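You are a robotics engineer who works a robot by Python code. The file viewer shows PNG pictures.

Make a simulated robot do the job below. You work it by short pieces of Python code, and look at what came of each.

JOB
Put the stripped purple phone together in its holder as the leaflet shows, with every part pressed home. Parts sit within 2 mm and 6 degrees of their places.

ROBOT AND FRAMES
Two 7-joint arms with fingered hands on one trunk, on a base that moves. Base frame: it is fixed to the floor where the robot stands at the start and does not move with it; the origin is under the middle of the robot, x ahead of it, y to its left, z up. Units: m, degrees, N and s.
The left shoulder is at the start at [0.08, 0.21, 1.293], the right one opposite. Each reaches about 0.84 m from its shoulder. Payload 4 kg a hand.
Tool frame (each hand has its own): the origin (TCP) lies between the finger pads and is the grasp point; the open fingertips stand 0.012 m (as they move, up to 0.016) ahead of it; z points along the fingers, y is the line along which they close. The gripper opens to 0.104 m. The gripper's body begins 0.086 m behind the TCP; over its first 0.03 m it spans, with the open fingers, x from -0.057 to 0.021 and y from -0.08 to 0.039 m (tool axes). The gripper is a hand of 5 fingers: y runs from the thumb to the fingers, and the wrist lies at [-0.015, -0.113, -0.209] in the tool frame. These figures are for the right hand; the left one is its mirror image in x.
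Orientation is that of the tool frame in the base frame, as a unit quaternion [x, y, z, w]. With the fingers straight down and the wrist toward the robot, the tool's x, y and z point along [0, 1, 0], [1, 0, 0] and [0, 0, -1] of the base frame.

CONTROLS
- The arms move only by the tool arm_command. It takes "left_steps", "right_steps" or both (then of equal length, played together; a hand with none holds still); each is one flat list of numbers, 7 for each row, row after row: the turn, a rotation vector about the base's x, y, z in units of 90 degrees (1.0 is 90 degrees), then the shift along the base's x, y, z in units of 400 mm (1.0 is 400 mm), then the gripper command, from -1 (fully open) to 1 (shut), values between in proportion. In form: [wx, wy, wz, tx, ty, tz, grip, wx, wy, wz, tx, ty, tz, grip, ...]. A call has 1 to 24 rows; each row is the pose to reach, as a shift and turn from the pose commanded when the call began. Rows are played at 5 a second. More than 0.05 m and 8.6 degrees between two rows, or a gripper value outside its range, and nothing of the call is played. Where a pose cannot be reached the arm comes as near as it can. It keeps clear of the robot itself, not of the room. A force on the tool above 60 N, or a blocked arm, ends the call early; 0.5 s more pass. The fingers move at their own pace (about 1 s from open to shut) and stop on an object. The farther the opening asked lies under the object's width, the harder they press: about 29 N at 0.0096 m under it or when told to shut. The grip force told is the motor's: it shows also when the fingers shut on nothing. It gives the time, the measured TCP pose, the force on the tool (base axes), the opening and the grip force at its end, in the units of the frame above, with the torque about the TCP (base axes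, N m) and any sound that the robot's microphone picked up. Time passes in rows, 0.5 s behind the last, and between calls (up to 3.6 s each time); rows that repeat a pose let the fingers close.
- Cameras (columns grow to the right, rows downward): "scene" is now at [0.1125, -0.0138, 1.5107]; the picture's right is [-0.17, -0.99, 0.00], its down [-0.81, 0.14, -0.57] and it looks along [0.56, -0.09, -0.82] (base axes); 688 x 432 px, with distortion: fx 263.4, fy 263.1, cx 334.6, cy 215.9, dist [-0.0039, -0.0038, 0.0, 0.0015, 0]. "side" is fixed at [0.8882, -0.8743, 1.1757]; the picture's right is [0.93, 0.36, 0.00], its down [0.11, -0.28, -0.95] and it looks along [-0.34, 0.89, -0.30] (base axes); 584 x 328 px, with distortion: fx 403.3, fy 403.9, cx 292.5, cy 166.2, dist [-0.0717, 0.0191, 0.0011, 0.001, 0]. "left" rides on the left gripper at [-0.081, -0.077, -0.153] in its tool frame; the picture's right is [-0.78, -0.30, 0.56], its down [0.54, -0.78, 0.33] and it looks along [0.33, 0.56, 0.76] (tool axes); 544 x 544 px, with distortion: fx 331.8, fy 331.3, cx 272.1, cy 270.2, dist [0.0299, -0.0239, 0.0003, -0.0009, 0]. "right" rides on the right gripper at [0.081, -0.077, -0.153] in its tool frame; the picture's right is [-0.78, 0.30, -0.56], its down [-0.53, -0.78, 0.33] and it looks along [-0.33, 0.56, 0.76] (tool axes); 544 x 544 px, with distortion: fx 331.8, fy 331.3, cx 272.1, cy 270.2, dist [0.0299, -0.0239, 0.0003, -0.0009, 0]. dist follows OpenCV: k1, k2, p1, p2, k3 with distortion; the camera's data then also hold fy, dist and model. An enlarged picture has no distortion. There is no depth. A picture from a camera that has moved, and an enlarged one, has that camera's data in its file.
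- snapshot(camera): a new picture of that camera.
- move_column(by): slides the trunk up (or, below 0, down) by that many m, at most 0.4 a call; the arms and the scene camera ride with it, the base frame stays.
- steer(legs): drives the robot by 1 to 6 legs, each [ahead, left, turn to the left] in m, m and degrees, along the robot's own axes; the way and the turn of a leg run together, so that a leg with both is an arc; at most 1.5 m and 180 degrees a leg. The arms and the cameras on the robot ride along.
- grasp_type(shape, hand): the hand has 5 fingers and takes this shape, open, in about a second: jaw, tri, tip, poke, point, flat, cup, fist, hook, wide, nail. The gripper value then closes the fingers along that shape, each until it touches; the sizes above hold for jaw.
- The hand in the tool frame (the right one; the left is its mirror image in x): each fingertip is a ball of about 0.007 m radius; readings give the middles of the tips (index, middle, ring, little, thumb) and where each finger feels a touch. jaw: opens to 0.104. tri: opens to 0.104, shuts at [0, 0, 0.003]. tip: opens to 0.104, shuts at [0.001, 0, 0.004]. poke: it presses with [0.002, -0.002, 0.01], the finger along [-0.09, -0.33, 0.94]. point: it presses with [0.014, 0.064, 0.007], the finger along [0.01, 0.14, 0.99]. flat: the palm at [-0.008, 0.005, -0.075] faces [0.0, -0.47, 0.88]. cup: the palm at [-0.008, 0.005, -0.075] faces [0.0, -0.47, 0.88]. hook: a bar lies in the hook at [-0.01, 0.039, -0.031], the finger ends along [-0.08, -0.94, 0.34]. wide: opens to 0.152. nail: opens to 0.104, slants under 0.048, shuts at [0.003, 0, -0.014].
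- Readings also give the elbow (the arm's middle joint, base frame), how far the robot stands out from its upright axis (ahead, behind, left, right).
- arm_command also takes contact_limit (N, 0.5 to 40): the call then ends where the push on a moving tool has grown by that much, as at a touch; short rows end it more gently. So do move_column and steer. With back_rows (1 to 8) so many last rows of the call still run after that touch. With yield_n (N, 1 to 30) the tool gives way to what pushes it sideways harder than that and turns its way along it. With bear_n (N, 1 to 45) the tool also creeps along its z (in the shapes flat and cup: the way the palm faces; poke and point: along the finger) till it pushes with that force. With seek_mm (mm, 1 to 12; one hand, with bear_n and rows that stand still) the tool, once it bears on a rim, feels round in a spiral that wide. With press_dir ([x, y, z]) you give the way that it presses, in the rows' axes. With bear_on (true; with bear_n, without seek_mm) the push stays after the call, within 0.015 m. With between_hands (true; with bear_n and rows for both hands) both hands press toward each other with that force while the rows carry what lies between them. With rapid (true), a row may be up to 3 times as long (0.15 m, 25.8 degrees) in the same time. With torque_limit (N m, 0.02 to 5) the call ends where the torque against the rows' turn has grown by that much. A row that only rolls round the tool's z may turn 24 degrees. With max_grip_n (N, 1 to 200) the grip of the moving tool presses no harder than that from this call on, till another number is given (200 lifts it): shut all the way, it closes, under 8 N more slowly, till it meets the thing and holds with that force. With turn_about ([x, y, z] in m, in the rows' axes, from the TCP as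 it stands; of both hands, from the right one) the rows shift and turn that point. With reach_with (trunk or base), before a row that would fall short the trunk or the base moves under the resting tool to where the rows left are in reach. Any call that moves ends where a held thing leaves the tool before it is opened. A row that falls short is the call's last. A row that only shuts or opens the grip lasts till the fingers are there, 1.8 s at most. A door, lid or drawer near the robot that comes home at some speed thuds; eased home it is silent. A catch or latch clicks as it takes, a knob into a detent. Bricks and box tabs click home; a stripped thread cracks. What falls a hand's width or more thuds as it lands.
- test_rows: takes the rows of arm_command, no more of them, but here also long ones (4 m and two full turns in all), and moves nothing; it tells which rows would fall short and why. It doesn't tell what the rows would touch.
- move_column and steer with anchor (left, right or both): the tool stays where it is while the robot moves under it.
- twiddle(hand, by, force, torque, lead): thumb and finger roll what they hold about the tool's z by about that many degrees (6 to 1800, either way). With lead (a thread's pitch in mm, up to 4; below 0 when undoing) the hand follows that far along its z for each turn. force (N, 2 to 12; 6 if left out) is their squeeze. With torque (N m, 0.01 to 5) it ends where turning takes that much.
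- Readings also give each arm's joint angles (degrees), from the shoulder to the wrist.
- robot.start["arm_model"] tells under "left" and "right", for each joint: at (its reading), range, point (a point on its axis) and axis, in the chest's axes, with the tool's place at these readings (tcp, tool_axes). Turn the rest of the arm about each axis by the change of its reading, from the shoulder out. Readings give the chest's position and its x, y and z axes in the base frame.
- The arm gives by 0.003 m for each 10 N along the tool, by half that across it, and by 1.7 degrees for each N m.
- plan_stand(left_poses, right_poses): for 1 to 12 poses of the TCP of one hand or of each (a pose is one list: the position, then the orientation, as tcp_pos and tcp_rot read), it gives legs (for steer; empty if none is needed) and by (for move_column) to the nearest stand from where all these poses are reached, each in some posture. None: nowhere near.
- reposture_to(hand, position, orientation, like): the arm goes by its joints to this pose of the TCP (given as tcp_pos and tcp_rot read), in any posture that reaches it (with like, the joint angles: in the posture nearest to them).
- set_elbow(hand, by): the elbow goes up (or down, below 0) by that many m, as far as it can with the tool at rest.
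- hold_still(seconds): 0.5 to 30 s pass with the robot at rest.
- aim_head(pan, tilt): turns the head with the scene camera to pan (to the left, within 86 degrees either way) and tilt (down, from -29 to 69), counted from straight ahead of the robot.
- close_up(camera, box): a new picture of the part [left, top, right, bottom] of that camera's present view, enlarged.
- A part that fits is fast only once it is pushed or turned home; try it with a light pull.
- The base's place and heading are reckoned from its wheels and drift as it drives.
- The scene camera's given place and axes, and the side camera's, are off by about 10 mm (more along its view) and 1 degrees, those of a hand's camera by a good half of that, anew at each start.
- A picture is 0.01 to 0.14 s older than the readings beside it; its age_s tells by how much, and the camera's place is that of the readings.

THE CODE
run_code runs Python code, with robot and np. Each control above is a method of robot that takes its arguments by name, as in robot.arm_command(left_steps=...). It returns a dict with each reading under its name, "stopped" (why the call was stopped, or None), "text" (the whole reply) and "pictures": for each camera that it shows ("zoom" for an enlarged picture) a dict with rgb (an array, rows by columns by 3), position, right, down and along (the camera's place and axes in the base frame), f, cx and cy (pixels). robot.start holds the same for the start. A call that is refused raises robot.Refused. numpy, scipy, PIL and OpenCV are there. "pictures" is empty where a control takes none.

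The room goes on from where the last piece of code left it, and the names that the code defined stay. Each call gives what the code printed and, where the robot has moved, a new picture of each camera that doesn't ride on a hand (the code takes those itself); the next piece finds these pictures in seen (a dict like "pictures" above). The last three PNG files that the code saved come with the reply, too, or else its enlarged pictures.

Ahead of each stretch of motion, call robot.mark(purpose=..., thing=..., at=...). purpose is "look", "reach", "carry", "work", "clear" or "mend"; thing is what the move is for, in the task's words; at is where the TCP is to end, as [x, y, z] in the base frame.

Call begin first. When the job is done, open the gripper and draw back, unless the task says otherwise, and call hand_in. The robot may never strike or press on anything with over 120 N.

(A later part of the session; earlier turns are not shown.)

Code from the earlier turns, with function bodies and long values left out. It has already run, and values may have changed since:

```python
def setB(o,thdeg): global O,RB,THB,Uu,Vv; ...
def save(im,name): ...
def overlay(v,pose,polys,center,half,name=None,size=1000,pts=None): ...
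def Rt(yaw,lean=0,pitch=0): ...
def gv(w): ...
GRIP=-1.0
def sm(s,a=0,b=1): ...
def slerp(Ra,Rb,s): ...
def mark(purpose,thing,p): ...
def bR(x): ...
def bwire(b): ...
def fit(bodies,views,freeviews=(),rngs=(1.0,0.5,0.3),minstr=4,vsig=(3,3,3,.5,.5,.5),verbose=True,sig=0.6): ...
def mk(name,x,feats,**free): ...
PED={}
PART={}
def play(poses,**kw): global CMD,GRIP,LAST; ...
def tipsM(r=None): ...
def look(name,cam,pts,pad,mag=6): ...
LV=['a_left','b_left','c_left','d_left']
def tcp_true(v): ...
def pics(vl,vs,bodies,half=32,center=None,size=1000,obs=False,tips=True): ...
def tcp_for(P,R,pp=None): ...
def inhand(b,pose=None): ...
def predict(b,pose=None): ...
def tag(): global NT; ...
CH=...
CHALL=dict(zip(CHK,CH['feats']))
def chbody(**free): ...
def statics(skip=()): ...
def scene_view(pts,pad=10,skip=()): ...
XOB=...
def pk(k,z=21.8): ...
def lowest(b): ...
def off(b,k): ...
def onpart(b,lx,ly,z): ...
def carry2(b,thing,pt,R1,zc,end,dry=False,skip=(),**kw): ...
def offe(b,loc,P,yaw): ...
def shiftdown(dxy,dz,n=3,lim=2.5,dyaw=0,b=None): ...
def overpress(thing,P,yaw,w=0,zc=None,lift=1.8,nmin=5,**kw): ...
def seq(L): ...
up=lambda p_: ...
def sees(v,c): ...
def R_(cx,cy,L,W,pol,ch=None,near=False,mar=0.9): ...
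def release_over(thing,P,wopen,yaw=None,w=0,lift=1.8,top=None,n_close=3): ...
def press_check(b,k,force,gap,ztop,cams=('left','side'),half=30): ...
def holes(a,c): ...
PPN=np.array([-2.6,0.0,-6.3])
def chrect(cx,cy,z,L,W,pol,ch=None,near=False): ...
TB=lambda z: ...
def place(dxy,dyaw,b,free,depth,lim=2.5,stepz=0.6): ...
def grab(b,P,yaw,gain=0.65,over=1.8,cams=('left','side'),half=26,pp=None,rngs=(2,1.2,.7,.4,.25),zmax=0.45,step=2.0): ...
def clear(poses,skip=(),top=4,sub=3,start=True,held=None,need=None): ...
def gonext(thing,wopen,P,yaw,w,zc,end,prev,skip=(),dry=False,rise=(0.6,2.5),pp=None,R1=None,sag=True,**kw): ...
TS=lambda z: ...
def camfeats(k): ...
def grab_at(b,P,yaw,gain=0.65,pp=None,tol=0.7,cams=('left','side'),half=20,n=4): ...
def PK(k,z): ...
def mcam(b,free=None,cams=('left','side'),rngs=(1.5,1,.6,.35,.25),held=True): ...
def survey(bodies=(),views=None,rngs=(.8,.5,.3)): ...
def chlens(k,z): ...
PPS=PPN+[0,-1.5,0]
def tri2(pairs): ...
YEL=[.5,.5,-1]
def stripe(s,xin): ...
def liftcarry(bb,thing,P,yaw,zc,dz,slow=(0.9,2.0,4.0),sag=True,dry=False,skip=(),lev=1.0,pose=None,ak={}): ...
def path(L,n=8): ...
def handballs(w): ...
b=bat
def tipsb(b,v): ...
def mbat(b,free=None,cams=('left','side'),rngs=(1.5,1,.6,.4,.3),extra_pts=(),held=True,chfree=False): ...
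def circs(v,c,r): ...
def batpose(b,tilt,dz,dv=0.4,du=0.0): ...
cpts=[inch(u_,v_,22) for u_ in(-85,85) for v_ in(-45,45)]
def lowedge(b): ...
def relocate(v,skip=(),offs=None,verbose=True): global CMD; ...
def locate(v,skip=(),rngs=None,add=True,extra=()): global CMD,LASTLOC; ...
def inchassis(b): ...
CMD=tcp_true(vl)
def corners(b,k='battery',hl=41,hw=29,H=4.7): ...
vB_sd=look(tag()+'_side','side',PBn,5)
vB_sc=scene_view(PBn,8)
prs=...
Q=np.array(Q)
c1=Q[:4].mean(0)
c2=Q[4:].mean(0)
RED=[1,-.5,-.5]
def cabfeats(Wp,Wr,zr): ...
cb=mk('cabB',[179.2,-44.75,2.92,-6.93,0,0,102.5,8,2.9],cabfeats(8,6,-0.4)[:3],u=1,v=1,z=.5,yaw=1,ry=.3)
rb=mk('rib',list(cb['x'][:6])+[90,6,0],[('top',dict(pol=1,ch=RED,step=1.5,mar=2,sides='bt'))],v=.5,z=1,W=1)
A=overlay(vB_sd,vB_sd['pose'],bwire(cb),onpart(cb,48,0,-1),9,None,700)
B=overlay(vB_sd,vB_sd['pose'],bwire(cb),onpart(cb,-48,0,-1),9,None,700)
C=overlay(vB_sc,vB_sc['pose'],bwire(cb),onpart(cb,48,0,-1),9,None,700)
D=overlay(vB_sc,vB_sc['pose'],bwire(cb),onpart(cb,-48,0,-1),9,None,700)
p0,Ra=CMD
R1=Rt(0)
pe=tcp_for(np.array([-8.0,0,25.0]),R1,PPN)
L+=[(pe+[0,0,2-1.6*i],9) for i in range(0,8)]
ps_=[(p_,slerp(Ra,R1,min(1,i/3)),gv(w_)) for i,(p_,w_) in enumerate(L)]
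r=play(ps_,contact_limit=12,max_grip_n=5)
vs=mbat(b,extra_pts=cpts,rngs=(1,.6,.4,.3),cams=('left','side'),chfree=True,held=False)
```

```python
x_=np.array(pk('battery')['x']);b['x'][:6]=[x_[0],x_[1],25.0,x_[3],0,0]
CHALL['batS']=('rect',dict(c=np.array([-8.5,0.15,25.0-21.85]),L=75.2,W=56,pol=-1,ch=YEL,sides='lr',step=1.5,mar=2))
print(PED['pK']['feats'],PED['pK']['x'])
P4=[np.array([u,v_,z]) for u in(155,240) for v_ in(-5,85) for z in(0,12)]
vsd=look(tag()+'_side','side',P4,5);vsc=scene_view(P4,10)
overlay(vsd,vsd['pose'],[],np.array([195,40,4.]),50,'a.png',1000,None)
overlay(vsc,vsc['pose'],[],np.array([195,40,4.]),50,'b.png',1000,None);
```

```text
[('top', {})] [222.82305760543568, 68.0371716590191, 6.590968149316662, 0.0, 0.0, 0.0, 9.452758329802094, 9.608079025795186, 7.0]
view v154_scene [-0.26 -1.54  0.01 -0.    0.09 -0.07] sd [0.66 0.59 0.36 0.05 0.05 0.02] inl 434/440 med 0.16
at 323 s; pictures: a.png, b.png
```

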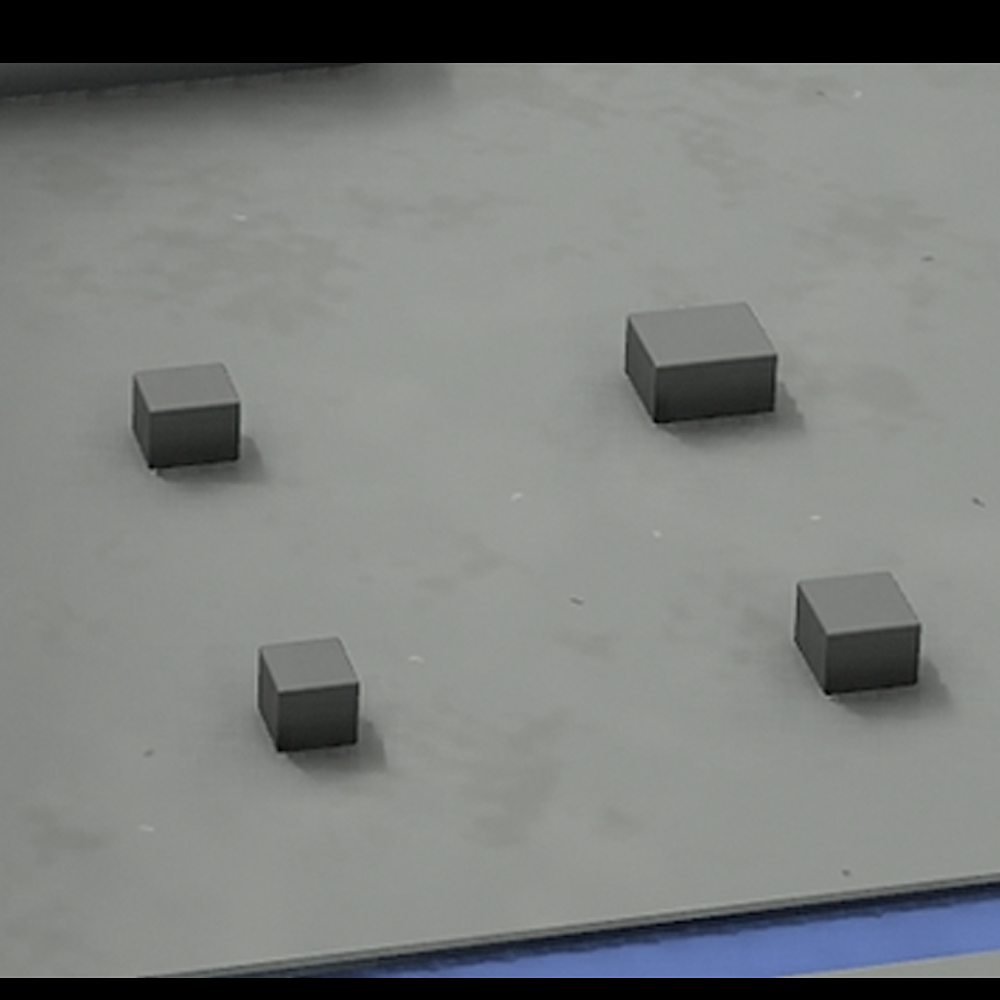

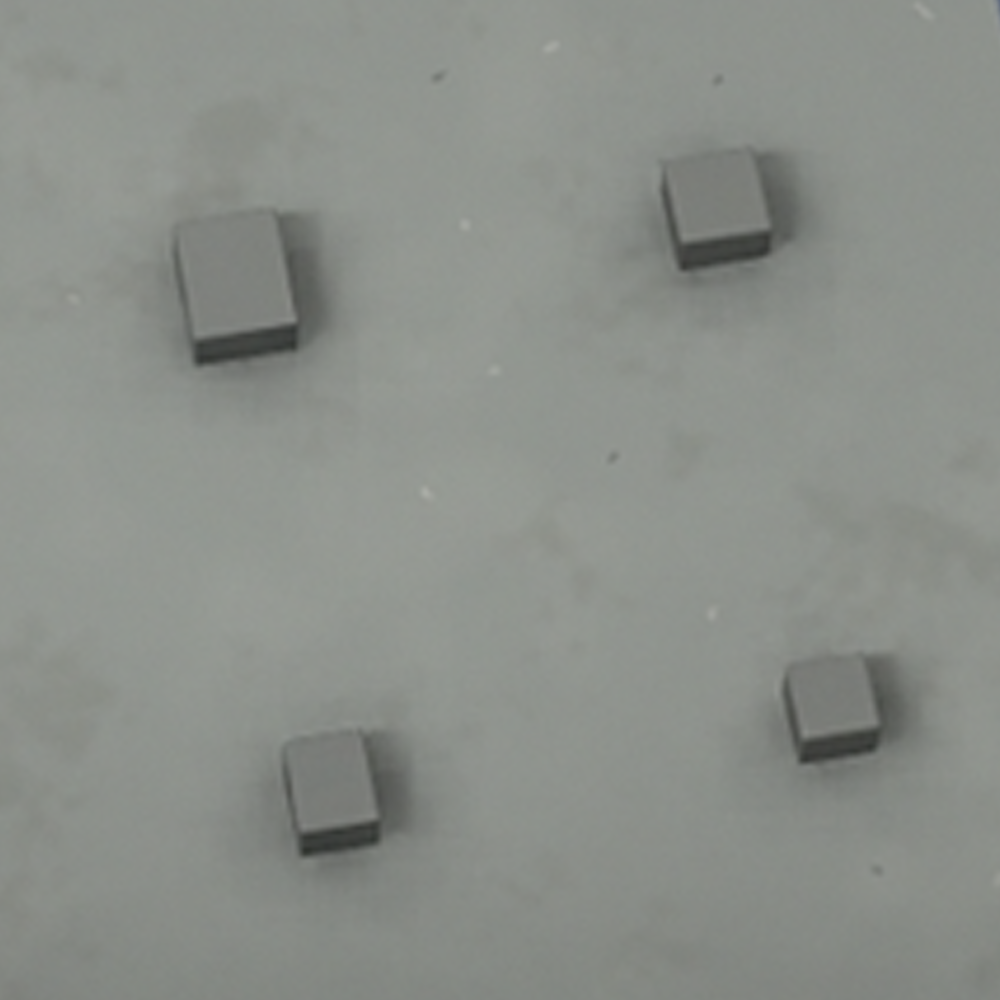

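```python
def addped(name,prs):
    Q=np.array([tri2([(vsd,a),(vsc,c)])[0] for a,c in prs]);c=Q.mean(0);L_=np.ptp(Q[:,0]);W_=np.ptp(Q[:,1])
    p_=mk(name,[c[0],c[1],c[2],0,0,0,L_,W_,7],[('top',{})],u=1,v=1,z=1,L=1,W=1);fit([p_],[vsd,vsc],rngs=(.8,.5,.3),minstr=2);p_['free']={};PED[name]=p_
addped('pM',[((221,363),(282,741)),((240,402),(362,729)),((150,410),(379,818)),((134,374),(299,832))])
addped('pN',[((746,303),(176,222)),((777,354),(276,208)),((657,365),(297,322)),((627,315),(194,338))])
addped('pO',[((340,638),(783,666)),((359,682),(862,654)),((277,691),(881,724)),((259,647),(799,739))])
for k in('restB1','restB2','rest_cam3','cabB'): XOB.pop(k,None)
b=cb;x=np.array(b['x'])
r=gonext('brown flex cable',9,[x[0],x[1],x[2]+5],x[3],9,42,[x[0],x[1],1.4],'battery',pp=PPS,rise=(2.0,),dn=0.62)
pts=[onpart(b,a,c,0) for a in(-53,53) for c in(-6,6)]+[np.array(p_) for p_ in((165,20,7),(230,20,7),(170,75,7),(228,75,7),(90,-55,18),(90,20,22))]
def mcab(b,held,cams=('left','side'),chfree=False,free=None,rngs=(1.2,.8,.5,.3),extra=None):
    if held: predict(b)
    ex=pts if extra is None else extra;P4=[onpart(b,a,c,0) for a in(-53,53) for c in(-7,7)]
    t=tipsM();tg=tag();vl=look(tg+'_left','left',[t[0],t[4]]+P4+list(ex),10);vs=[vl]
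    if 'side' in cams: vs.append(look(tg+'_side','side',P4+[t[0]+[0,0,10],t[4]+[0,0,10]]+(list(ex) if chfree else []),12))
    if 'scene' in cams: vs.append(scene_view(P4+list(ex),8,skip=[b['name']]))
    locate(vl,skip=[b['name']],add=False);t=vl['tips']
    for v in vs: v['occ']=[(t[0],7.5),(t[4],9)]
    if chfree:
        st=[s_ for s_ in statics([b['name']]) if s_['name']!='chassis'];fv=[v for v in vs if v['cam']!='side']
        fit(st+[chbody(u=.3,v=.3,yaw=.3)],vs,fv,rngs=(.5,.3),minstr=3,vsig=(1,1,1,.15,.15,.15),verbose=False)
        print('   chassis',np.round(CH['x'][:4],2));globals()['CMD']=tcp_true(vl)
    LV.append(vl['name'])
    if held: predict(b)
    b['free']=free or (dict(u=1,v=1,z=.7,yaw=1.5,ry=2,rx=1) if held else dict(u=1,v=1,z=.3,yaw=1));fit([b],vs,rngs=rngs,minstr=2)
    if held: inhand(b)
    q=(CMD[0]+CMD[1]@PPS-b['x'][:3])@bR(np.array(b['x']));print('   nails in part',np.round(q,2));return vs
vs=mcab(b,False);pics(vs[0],vs[1],[b],half=58,size=1200)
```

```text
pM       [172.94  13.02   6.78   0.     0.     0.     7.63   9.58   7.  ] sd [0.06 0.04 0.05 0.09 0.08] v153_side:42/0.10 v154_scene:41/0.10
pN       [172.91  68.01   6.66   0.     0.     0.    10.38  13.21   7.  ] sd [0.05 0.04 0.04 0.07 0.07] v153_side:66/0.10 v154_scene:64/0.12
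pO       [222.87  13.01   6.8    0.     0.     0.     7.71   7.96   7.  ] sd [0.06 0.04 0.06 0.09 0.07] v153_side:38/0.03 v154_scene:36/0.11
  clear: cabB 7.6(idx@8.0), batP 17.9(idx@0.0), pM 20.9(idx2@8.0), chassis 21.1(idx@0.0), frontL 22.7(idx@2.7)  n=9
t=326.0 stop: None | tcp [177.04 -45.91  -0.17] ang [-6.7   0.1  -0.84] F [ 0.8 -0.4  0.4] w 10.4 gf 0.1 idx [ -2.8  12.5 -13. ] th [ -2.2 -12.8 -15. ]
   > left joints allow a turn about the tool's z of: [230.0, -130.0]
    err [ 0.27 -3.08 -1.8 ] [-0.82  0.2   0.16]
   true tcp [177.5  -44.45  -0.19] [-6.5   0.3  -0.84]  read-true [-0.47 -1.47  0.02] [-0.2 -0.2  0. ] score 101/163
cabB     [179.38 -44.75   3.35  -6.87   0.     0.04 102.5    8.     2.5 ] sd [0.02 0.02 0.04 0.02] v155_left:72/0.35 v155_side:101/0.24
   nails in part [ 0.74 -1.31  2.77]
at 326 s; pictures: scene, side, a.png, b.png
```

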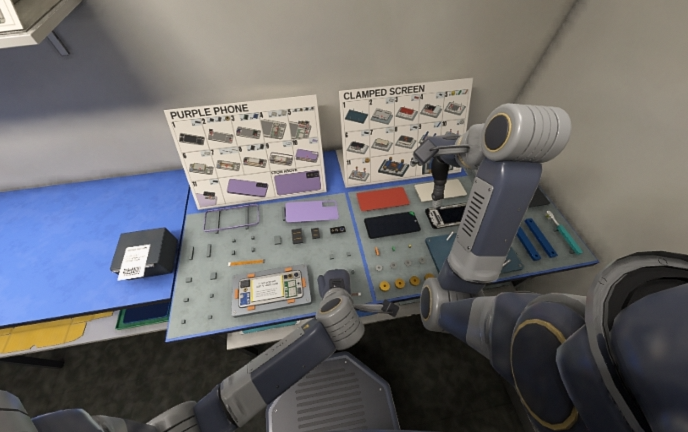

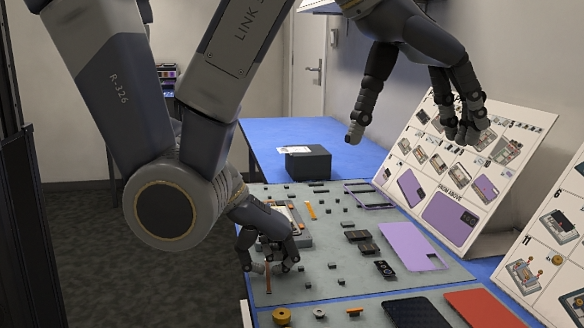

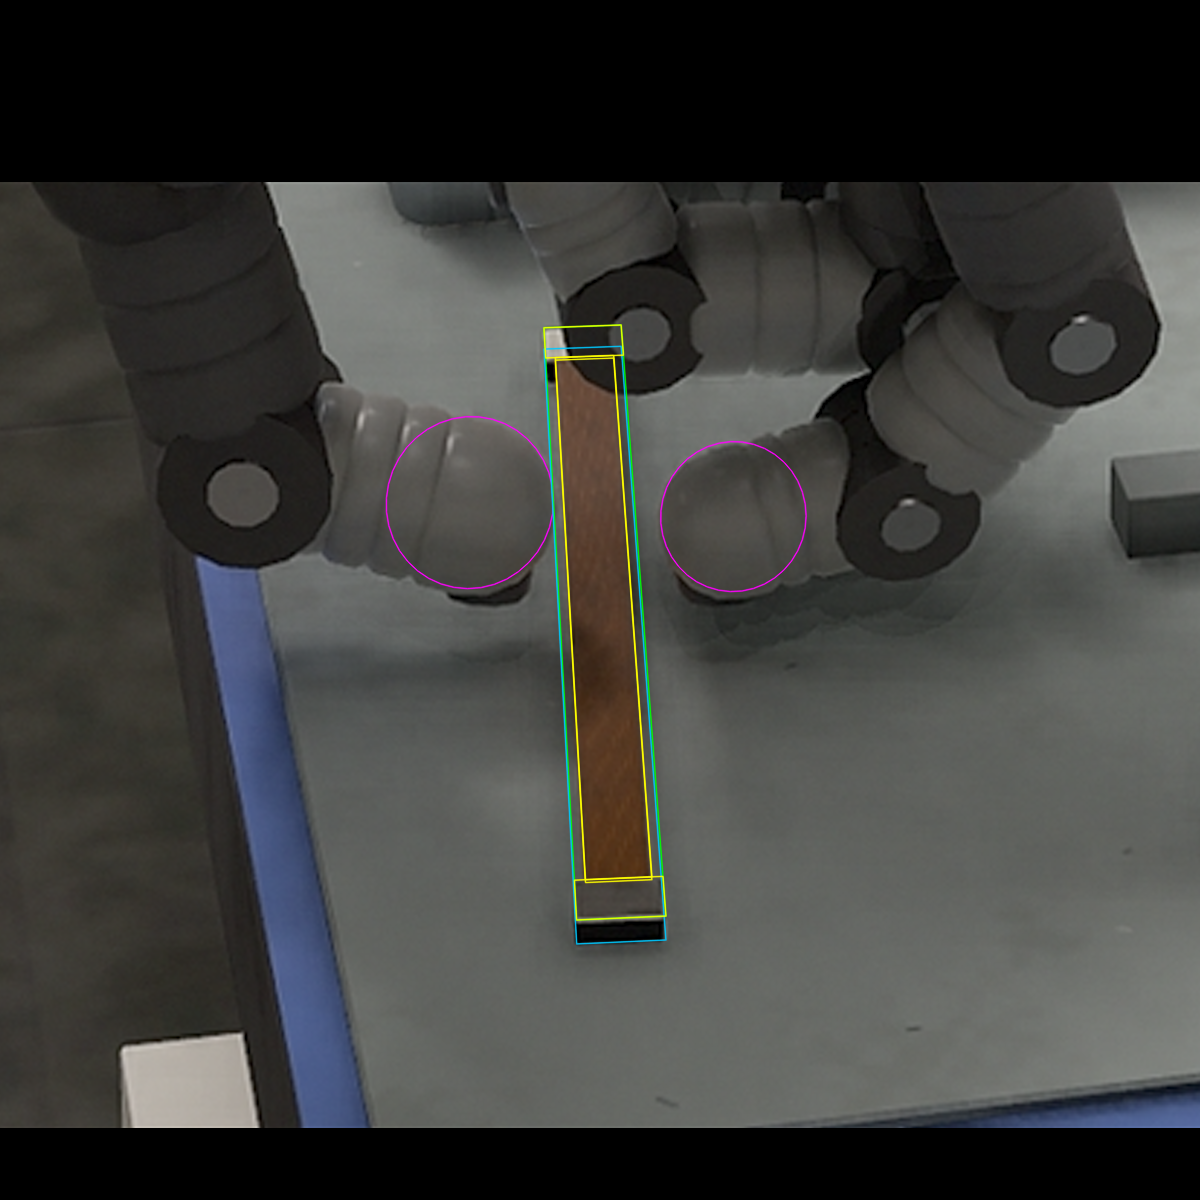

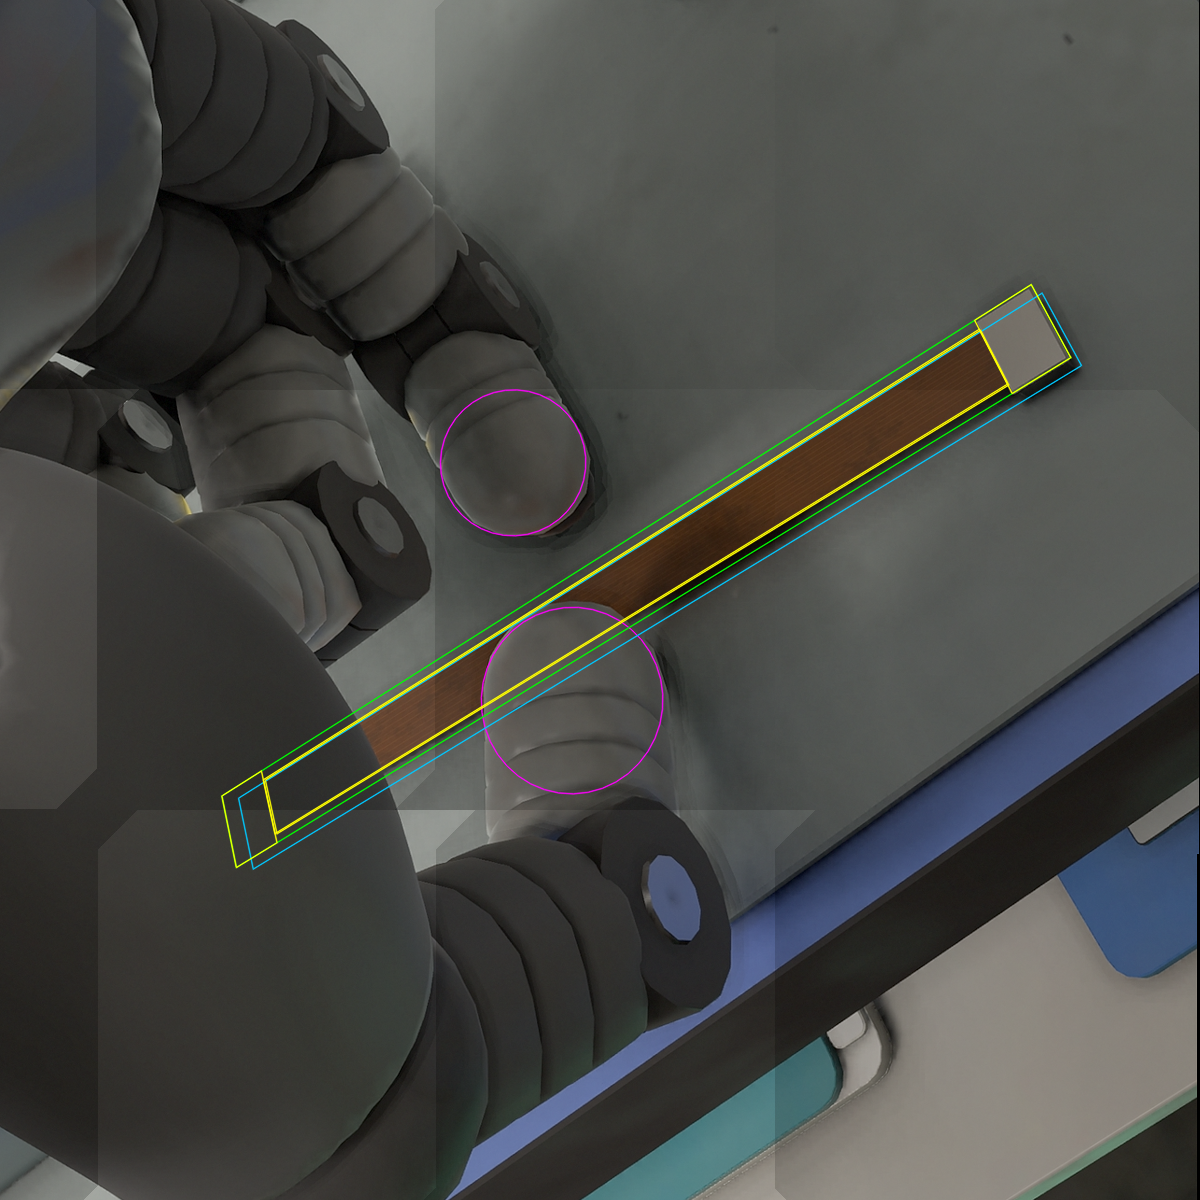

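```python
def cabgrab(b,zrel=-1.5,yoff=-0.6,gain=0.5):
    x=np.array(b['x']);P=x[:3]+bR(x)@np.array([0,yoff,zrel]);R1=Rt(x[3]);p0,Ra=CMD;d=tcp_for(P,R1,PPS)-p0;d[:2]*=gain;print('  cmd',np.round(d,2))
    n=3;play([(p0+np.r_[d[:2]*min(1,i/2),d[2]*sm(i/n)],slerp(Ra,R1,0.7*min(1,i/2)),GRIP) for i in range(1,n+1)],contact_limit=2.5)
    vs=mcab(b,False);q=(CMD[0]+CMD[1]@PPS-b['x'][:3])@bR(np.array(b['x']))
    e=q[2]-zrel
    if abs(e)<1.6 and abs(q[1])<2.6:
        p0,Ra=CMD;dz=-e if abs(e)>0.45 else 0
        play(([(p0+[0,0,dz],Ra,GRIP)] if dz else [])+[(p0+[0,0,dz],Ra,1.0)]*2,max_grip_n=5)
        vs=mcab(b,False,free=dict(u=1,v=2,z=.7,yaw=2,ry=1),rngs=(2.5,1.5,.8,.5,.3));inhand(b)
    else: print('NOT SHUT')
    return vs
vs=cabgrab(b);pics(vs[0],vs[1],[b],half=22,size=1100,tips=False)
```

```text
cmd [-0.3   0.45 -4.26]
t=327.1 stop: None | tcp [175.4  -45.66  -3.97] ang [-6.95 -0.19  0.01] F [0.  0.4 0.2] w 10.4 gf 0.1 idx [ -2.8  12.5 -13. ] th [ -2.2 -12.8 -15. ]
   > left joints allow a turn about the tool's z of: [230.0, -130.0]
    err [-1.8  -1.66  0.48] [ 0.23 -0.31 -0.19]
   true tcp [176.21 -44.16  -4.01] [-6.85  0.   -0.05]  read-true [-0.81 -1.5   0.03] [-0.1  -0.19  0.06] score 102/169
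cabB     [179.44 -44.8    3.47  -6.88   0.     0.04 102.5    8.     2.5 ] sd [0.02 0.02 0.04 0.02] v156_left:69/0.26 v156_side:98/0.21
   nails in part [-0.68 -1.24 -1.18]
t=328.4 stop: None | tcp [175.63 -45.69  -3.97] ang [-6.95 -0.19  0.01] F [ 0.1 -1.1  1. ] w 0.0 gf 4.5 idx [ -4.5   3.9 -14.2] th [ -3.1  -6.8 -14.5]
   > left_mean force: [0.04, -0.06, 0.12]
   > left joints allow a turn about the tool's z of: [230.0, -130.0]
    err [-0.59 -1.53  0.03] [ 0.04 -0.2  -0.1 ]
   true tcp [176.62 -44.54  -3.58] [-6.89 -0.06 -0.17]  read-true [-0.99 -1.14 -0.39] [-0.06 -0.12  0.18] score 103/174
cabB     [179.59 -44.09   3.61  -4.95   0.    -0.46 102.5    8.     2.5 ] sd [0.88 0.11 0.27 0.07 0.33] v157_left:3/0.92 v157_side:17/0.23
   nails in part [-0.39 -2.28 -0.88]
   in hand [-2.9   0.79 -7.19]
at 328 s; pictures: scene, side, a.png, b.png
```

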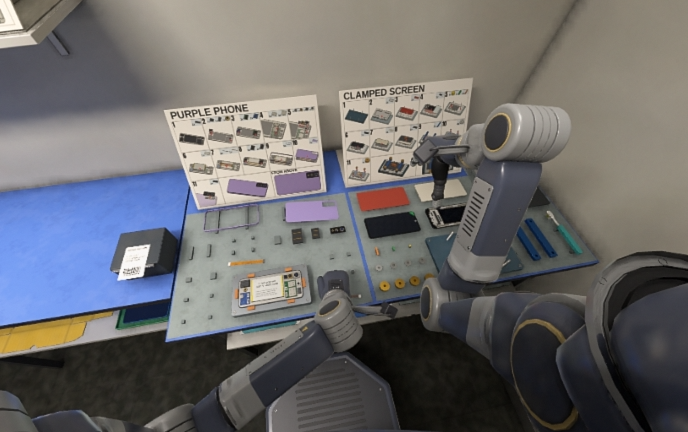

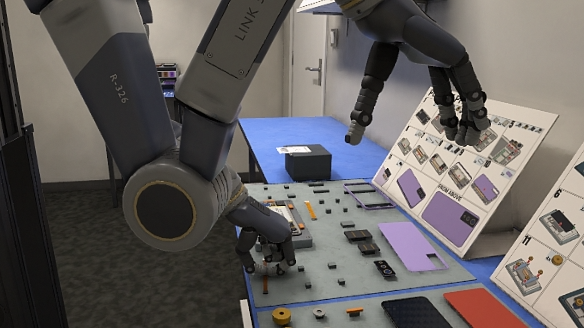

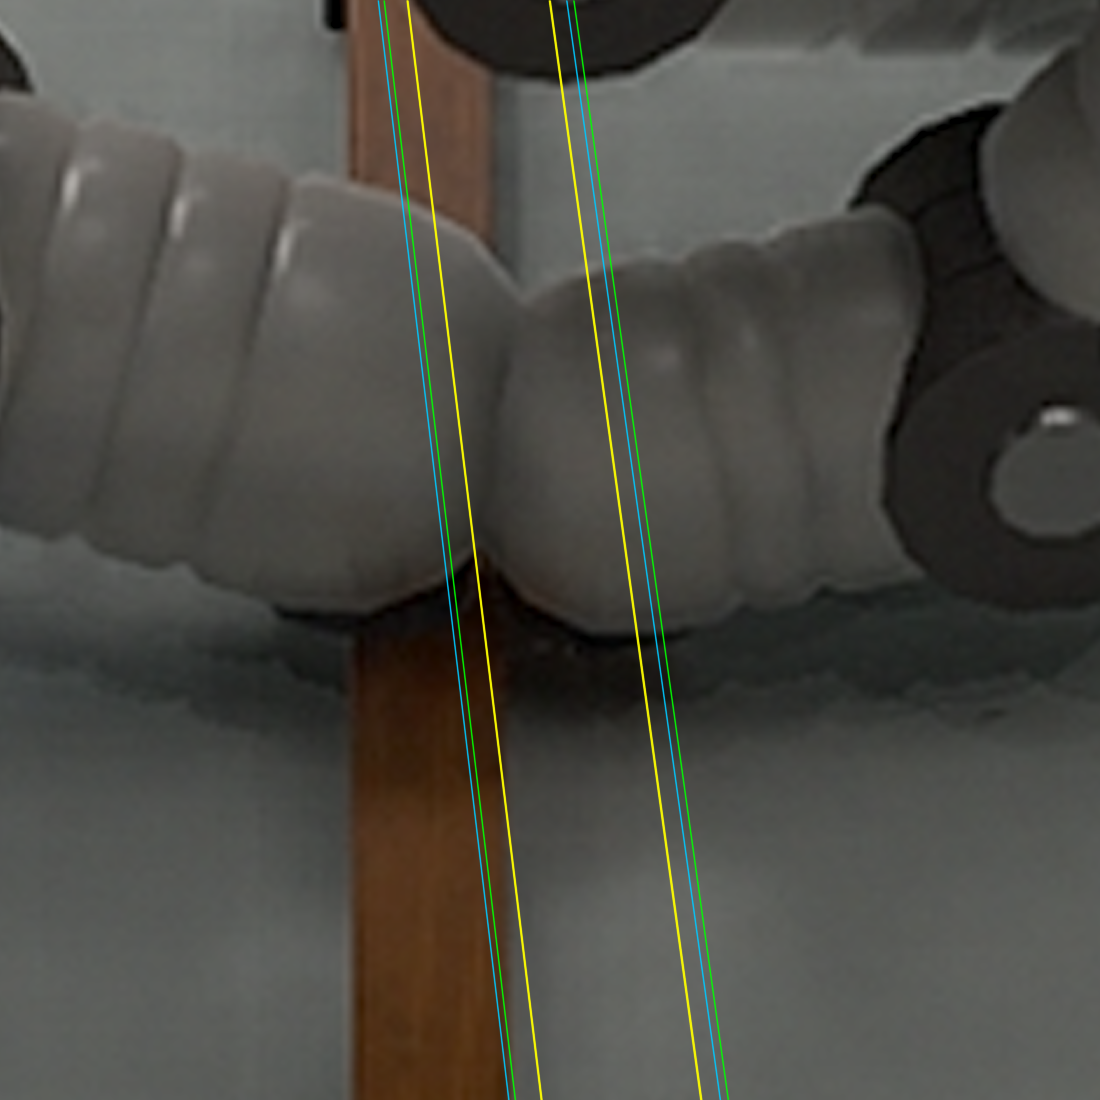

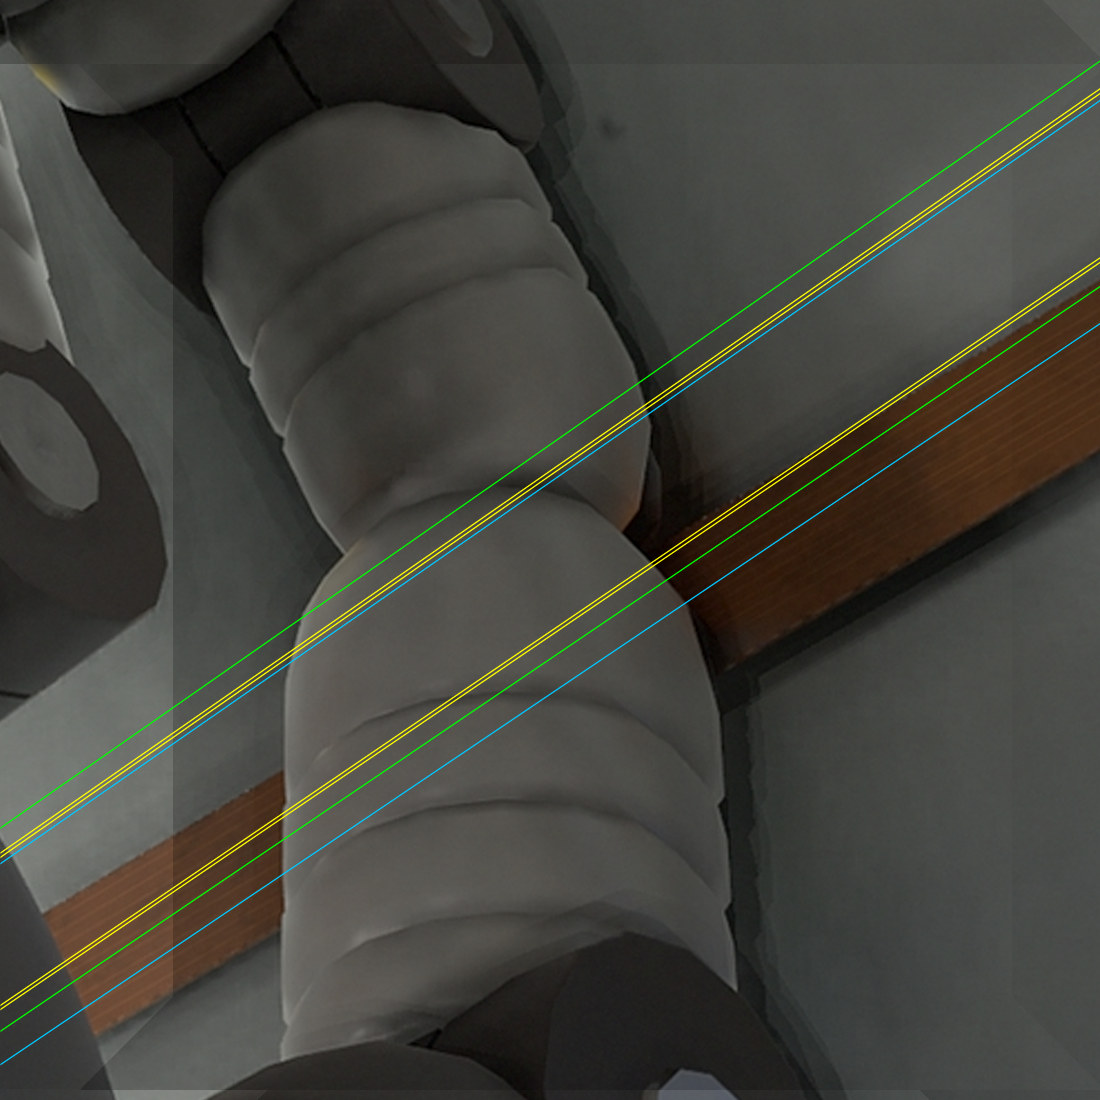

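```python
def gridstart(b,views,du=(0,),dv=(0,),dyaw=(0,),free=None,rngs=(1,.6,.4,.3),minstr=2,dz=(0,)):
    x0=list(b['x']);best=None;b['free']=free or dict(u=1.5,v=1.5,z=.3,yaw=2)
    for a in du:
        for c in dv:
            for y_ in dyaw:
              for z_ in dz:
                b['x']=list(x0);b['x'][0]+=a;b['x'][1]+=c;b['x'][3]+=y_;b['x'][2]+=z_
                try: s=fit([b],views,rngs=rngs,minstr=minstr,verbose=False)
                except Exception as e: continue
                sc=np.sum(np.exp(-(s.fun[:-len(b['free'])]/0.7)**2))
                if best is None or sc>best[0]: best=(sc,list(b['x']))
    b['x']=best[1];fit([b],views,rngs=(.5,.3),minstr=minstr);return best[0]
b['x'][:6]=[179.2,-48.5,3.0,-9.5,0,0]
print(gridstart(b,vs,dv=(-1.5,0,1.5),dyaw=(-1.5,0,1.5),free=dict(u=1.5,v=1.5,z=.15,yaw=2)))
print(np.round((CMD[0]+CMD[1]@PPS-b['x'][:3])@bR(np.array(b['x'])),2));pics(vs[0],vs[1],[b],half=58,size=1000,tips=False)
```

```text
cabB     [178.9  -48.98   3.26  -8.11   0.     0.   102.5    8.     2.5 ] sd [0.02 0.02 0.05 0.02] v157_left:66/0.34 v157_side:72/0.43
76.52077925193004
[-0.27  2.64 -0.54]
at 328 s; pictures: a.png, b.png
```

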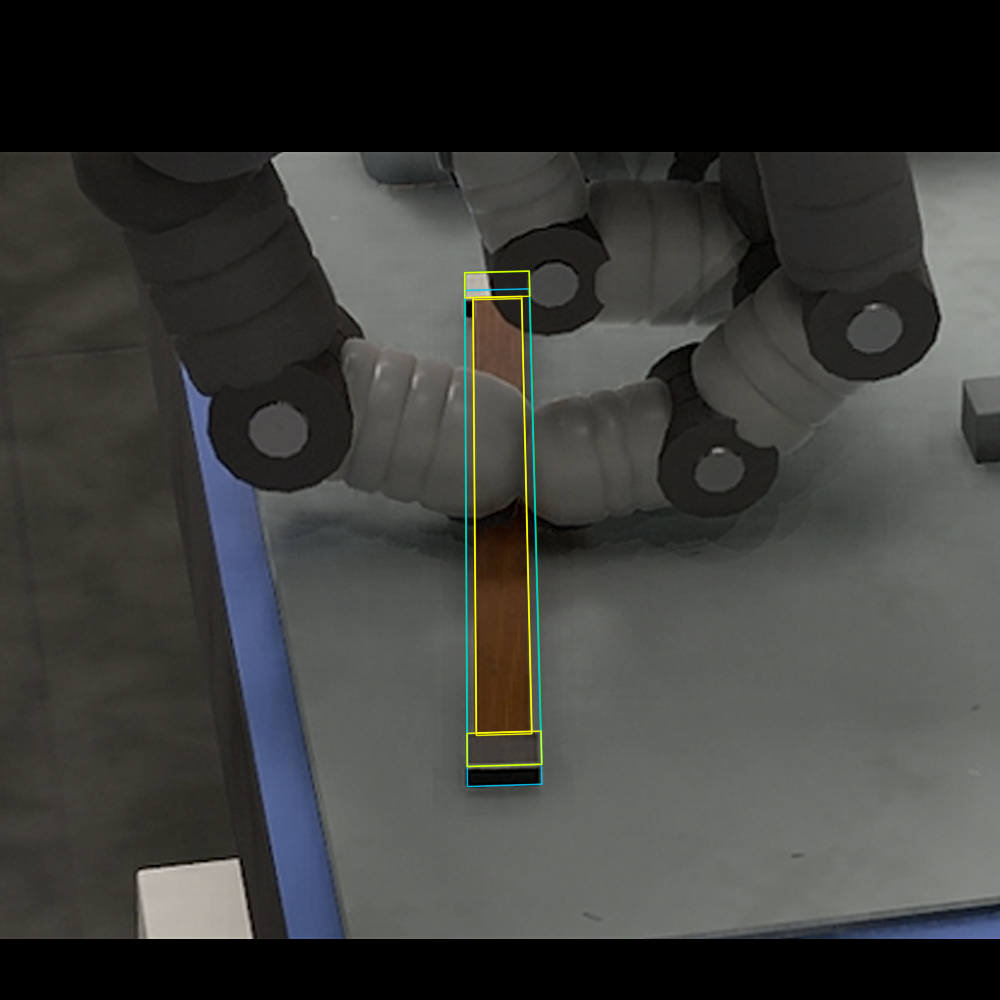

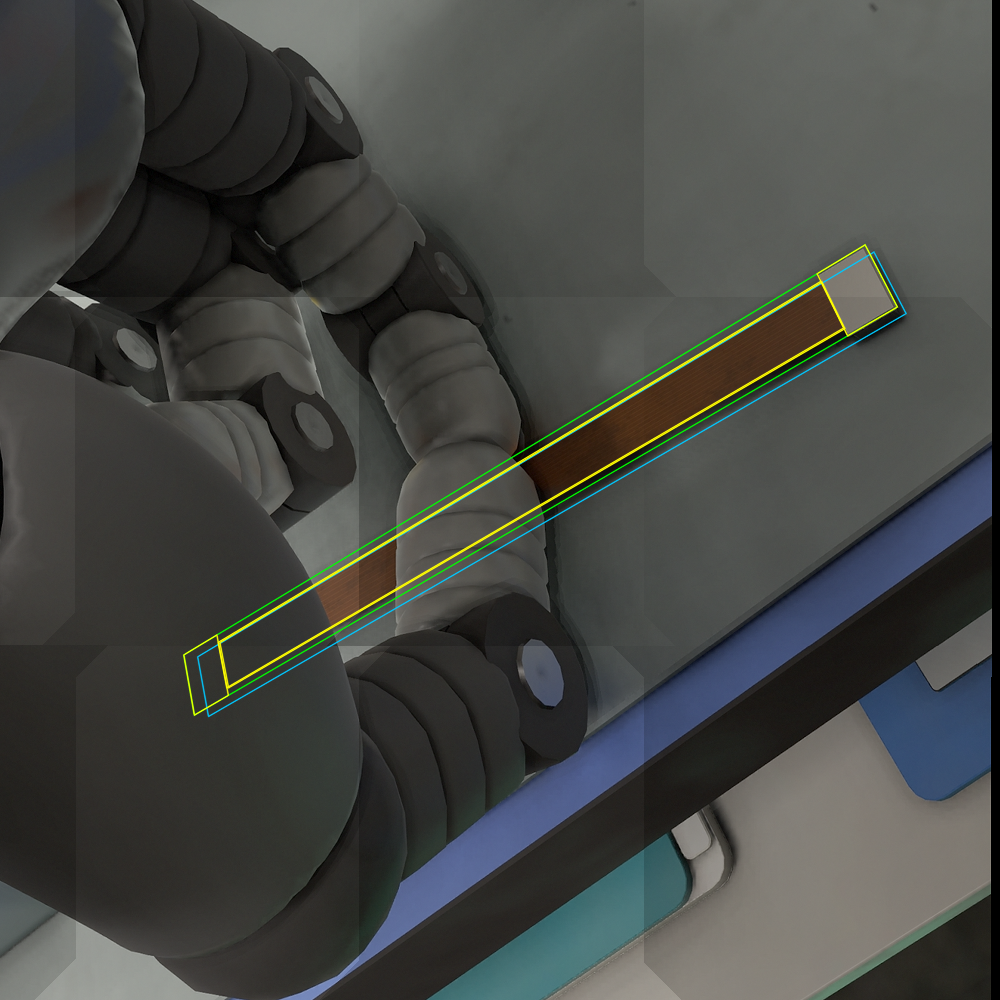

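```python
x=np.array(b['x']);P=x[:3]+bR(x)@np.array([0,-0.7,-2.1]);R1=Rt(x[3]);p0,Ra=CMD;pt=tcp_for(P,R1,PPS);d=pt-p0;print(np.round(d,2));mark('mend','brown flex cable',pt)
d[:2]*=0.8;g_=gv(11)
r=play([(p0,Ra,g_),(p0+np.r_[d[:2]*.6,0],slerp(Ra,R1,.5),g_),(p0+np.r_[d[:2],d[2]*.3],R1,g_),(p0+d,R1,g_)],contact_limit=2.5)
vs=mcab(b,False,free=dict(u=1,v=1,z=.1,yaw=1));q=(CMD[0]+CMD[1]@PPS-b['x'][:3])@bR(np.array(b['x']))
if q[2]<-1.2 and abs(q[1]+0.7)<2:
    p0,Ra=CMD;dz=min(0,-2.0-q[2]);dz=dz if dz<-0.3 else 0
    play(([(p0+[0,0,dz],Ra,GRIP)] if dz else [])+[(p0+[0,0,dz],Ra,1.0)]*2,max_grip_n=5)
    b['x'][1]+=q[1]
    vs=mcab(b,False,free=dict(u=1,v=2,z=.7,yaw=2,ry=1),rngs=(2,1.2,.8,.5,.3));inhand(b)
pics(vs[0],vs[1],[b],half=22,size=1100,tips=False)
```

```text
[-0.17 -3.27 -1.56]
t=330.1 stop: None | tcp [174.63 -47.9   -5.37] ang [-8.45 -0.07  0.2 ] F [0.5 0.5 1.1] w 11.7 gf 0.1 idx [ -2.9  12.9 -12.9] th [ -1.9 -13.  -15.8]
   > left joints allow a turn about the tool's z of: [230.0, -130.0]
    err [-1.85 -0.74 -0.23] [ 0.19 -0.09 -0.33]
   true tcp [175.55 -46.43  -5.09] [-8.31  0.13  0.02]  read-true [-0.93 -1.47 -0.28] [-0.14 -0.2   0.18] score 104/171
cabB     [178.73 -49.42   3.84  -8.21   0.     0.   102.5    8.     2.5 ] sd [0.02 0.02 0.04 0.02] v158_left:67/0.15 v158_side:82/0.29
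   nails in part [-0.96  1.   -2.64]
t=331.4 stop: None | tcp [174.54 -47.85  -5.47] ang [-8.45 -0.13  0.11] F [-0.3  0.1 -0.2] w 0.2 gf 5.4 idx [ -3.4   4.  -13.7] th [ -2.4  -8.4 -16. ]
   > left_mean force: [0.1, 0.12, 0.18]
   > left_touch: [[-0.0034, -0.0013, -0.0095], -, -, -, [-0.0036, -0.0054, -0.0087]]
   > left joints allow a turn about the tool's z of: [230.0, -130.0]
    err [-1.01 -1.42 -0.38] [ 0.05 -0.27 -0.14]
   true tcp [174.7  -45.37  -6.32] [-8.52 -0.05  0.26]  read-true [-0.16 -2.48  0.85] [ 0.07 -0.08 -0.15] score 107/168
cabB     [177.69 -47.04   2.62  -6.91   0.    -0.1  102.5    8.     2.5 ] sd [0.06 0.05 0.11 0.07 0.13] v159_left:3/1.75 v159_side:19/0.37
   nails in part [-0.62 -0.3  -2.64]
   in hand [-3.21 -1.17 -8.94]
at 331 s; pictures: scene, side, a.png, b.png
```

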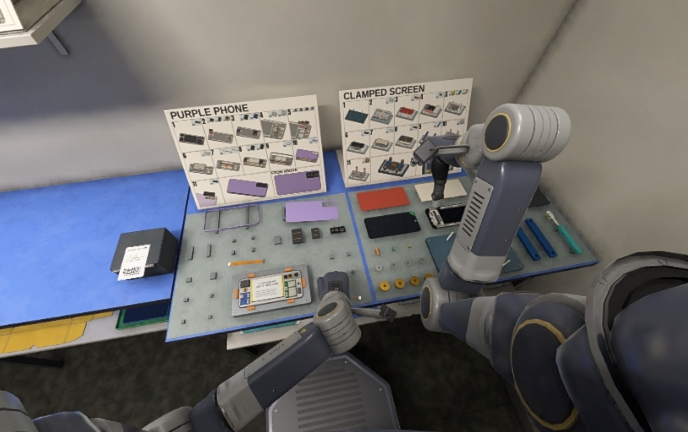

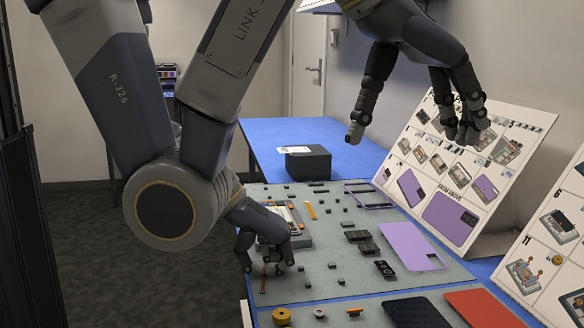

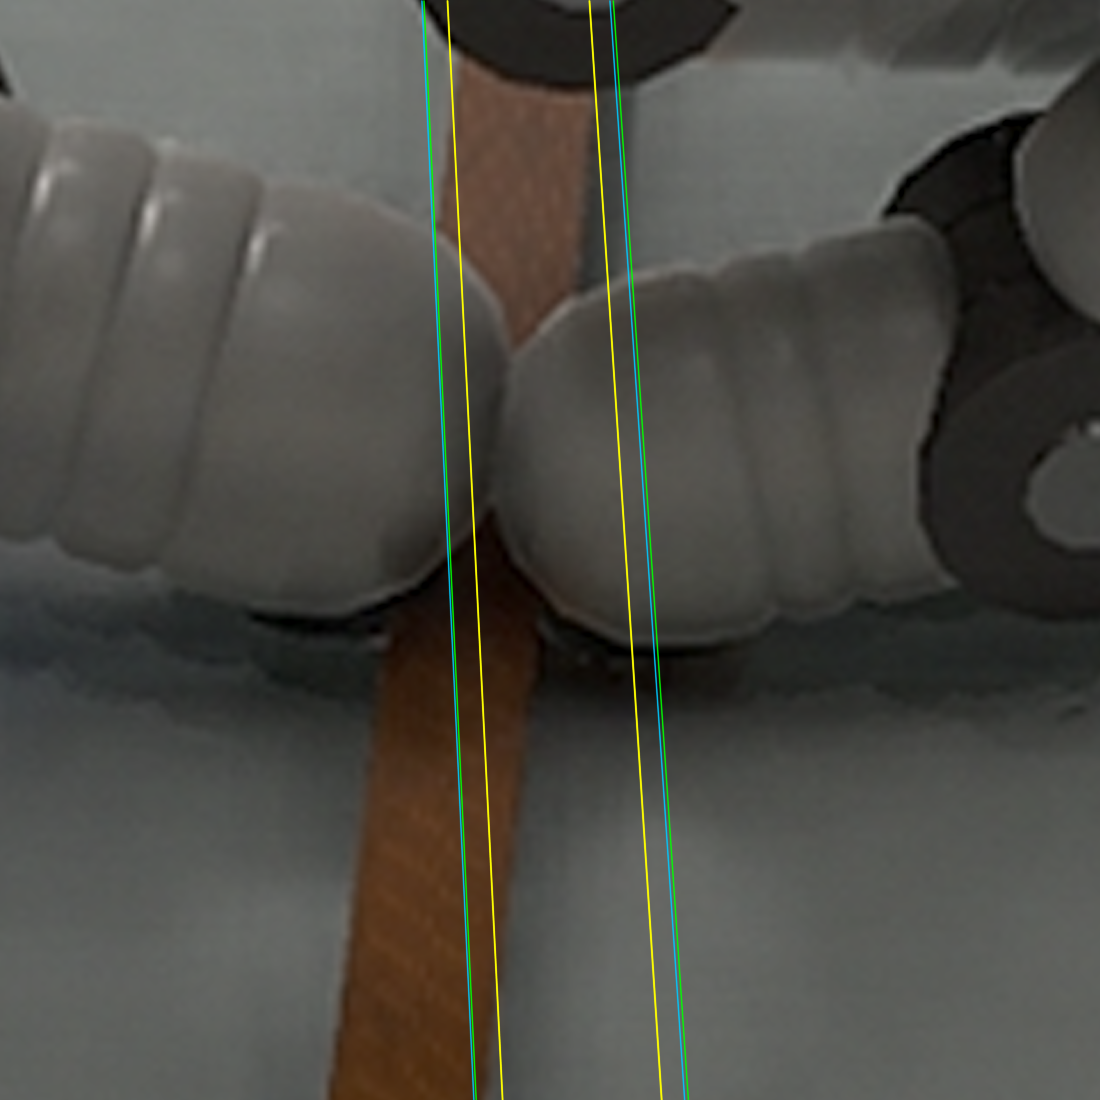

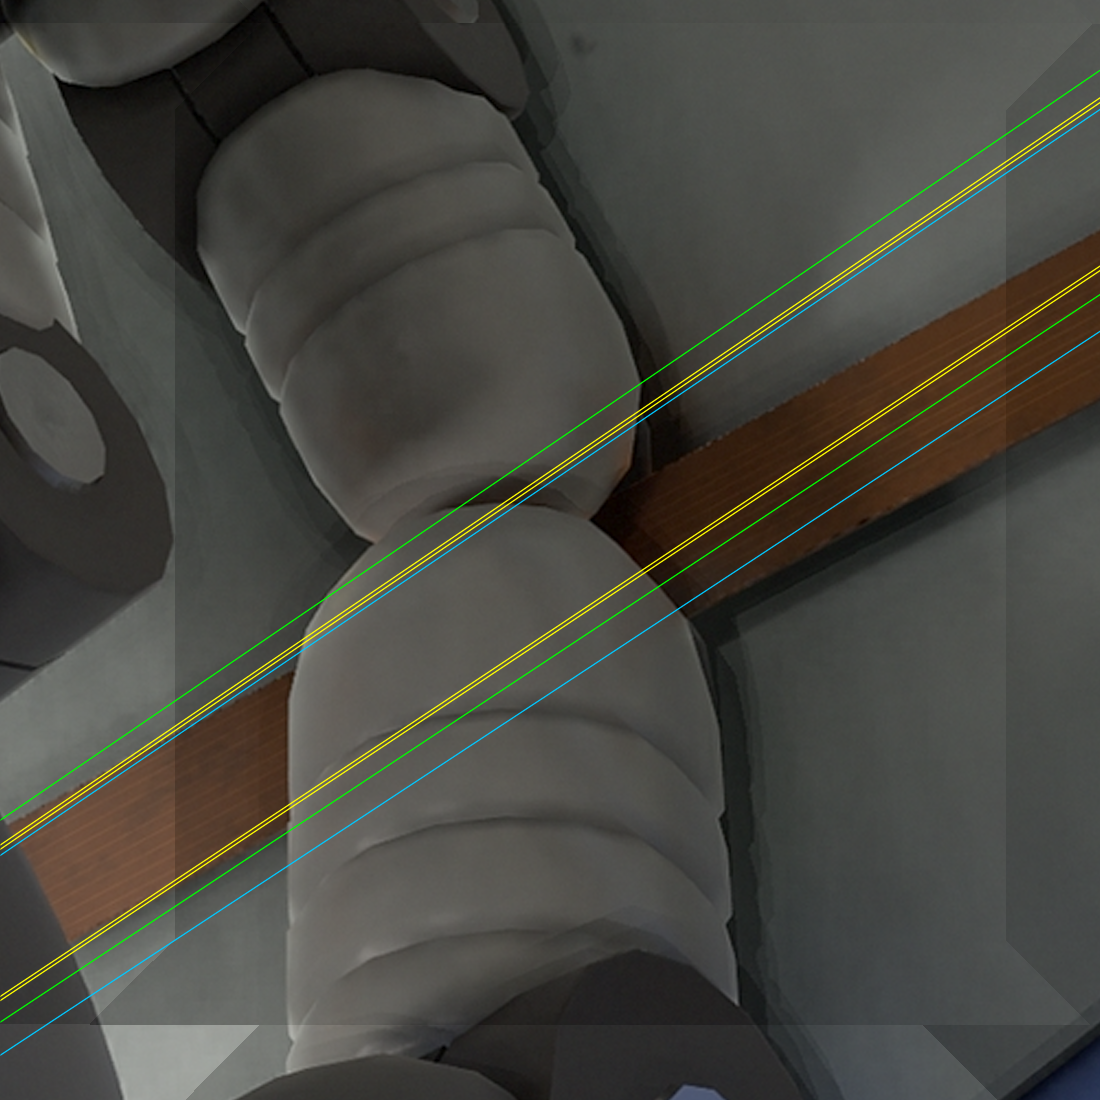

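```python
locate(vs[0],skip=['cabB'],add=False)
b['x'][:6]=[177.5,-48.6,3.2,-13.5,0,0]
print(gridstart(b,vs,dv=(-1.5,0,1.5),dyaw=(-2,0,2),free=dict(u=1.5,v=1.5,z=.5,yaw=2,ry=1)));inhand(b)
pics(vs[0],vs[1],[b],half=58,size=1000,tips=False)
b['gone']=True;b['wgrip']=1
mark('carry','brown flex cable',[-11,-7,20])
p0,Ra=CMD
r=play([(p0+[0,0,z_],Ra,1.0) for z_ in (1.0,2.6,5)])
vs2=mcab(b,True,rngs=(2,1.2,.8,.5,.3),free=dict(u=1,v=1,z=.7,yaw=2,ry=3,rx=1))
overlay(vs2[1],vs2[1]['pose'],bwire(b),b['x'][:3],50,'c.png',1000);
```

```text
true tcp [174.7  -45.37  -6.32] [-8.52 -0.05  0.26]  read-true [-0.16 -2.48  0.85] [ 0.07 -0.08 -0.15] score 107/168
cabB     [177.78 -50.13   4.46 -12.19   0.     0.31 102.5    8.     2.5 ] sd [0.02 0.02 0.05 0.04 0.1 ] v159_left:58/0.49 v159_side:57/0.22
75.97156636309094
   in hand [ -3.76  -4.2  -10.8 ]
t=332.5 stop: None | tcp [175.12 -47.88   0.53] ang [-8.45 -0.07  0.2 ] F [0.9 0.  0.5] w 0.2 gf 5.2 idx [ -5.3   3.6 -13.6] th [ -2.4  -8.4 -15.2]
   > left_touch: [[-0.0033, -0.0009, -0.0103], -, -, -, [-0.0049, -0.0054, -0.0097]]
   > left joints allow a turn about the tool's z of: [230.0, -130.0]
    err [ 0.42 -2.51  1.85] [-0.06 -0.01  0.07]
   true tcp [175.71 -46.52  -0.41] [-8.29  0.15 -0.01]  read-true [-0.59 -1.36  0.94] [-0.16 -0.21  0.22] score 107/172
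cabB     [178.77 -50.84   8.69 -13.74   3.01   0.2  102.5    8.     2.5 ] sd [0.02 0.03 0.06 0.04 0.08 0.37] v160_left:61/0.28 v160_side:37/0.35
   in hand [-3.63 -3.83 -9.11]
   nails in part [-1.25  2.07 -2.92]
at 332 s; pictures: scene, side, a.png, b.png, c.png
```

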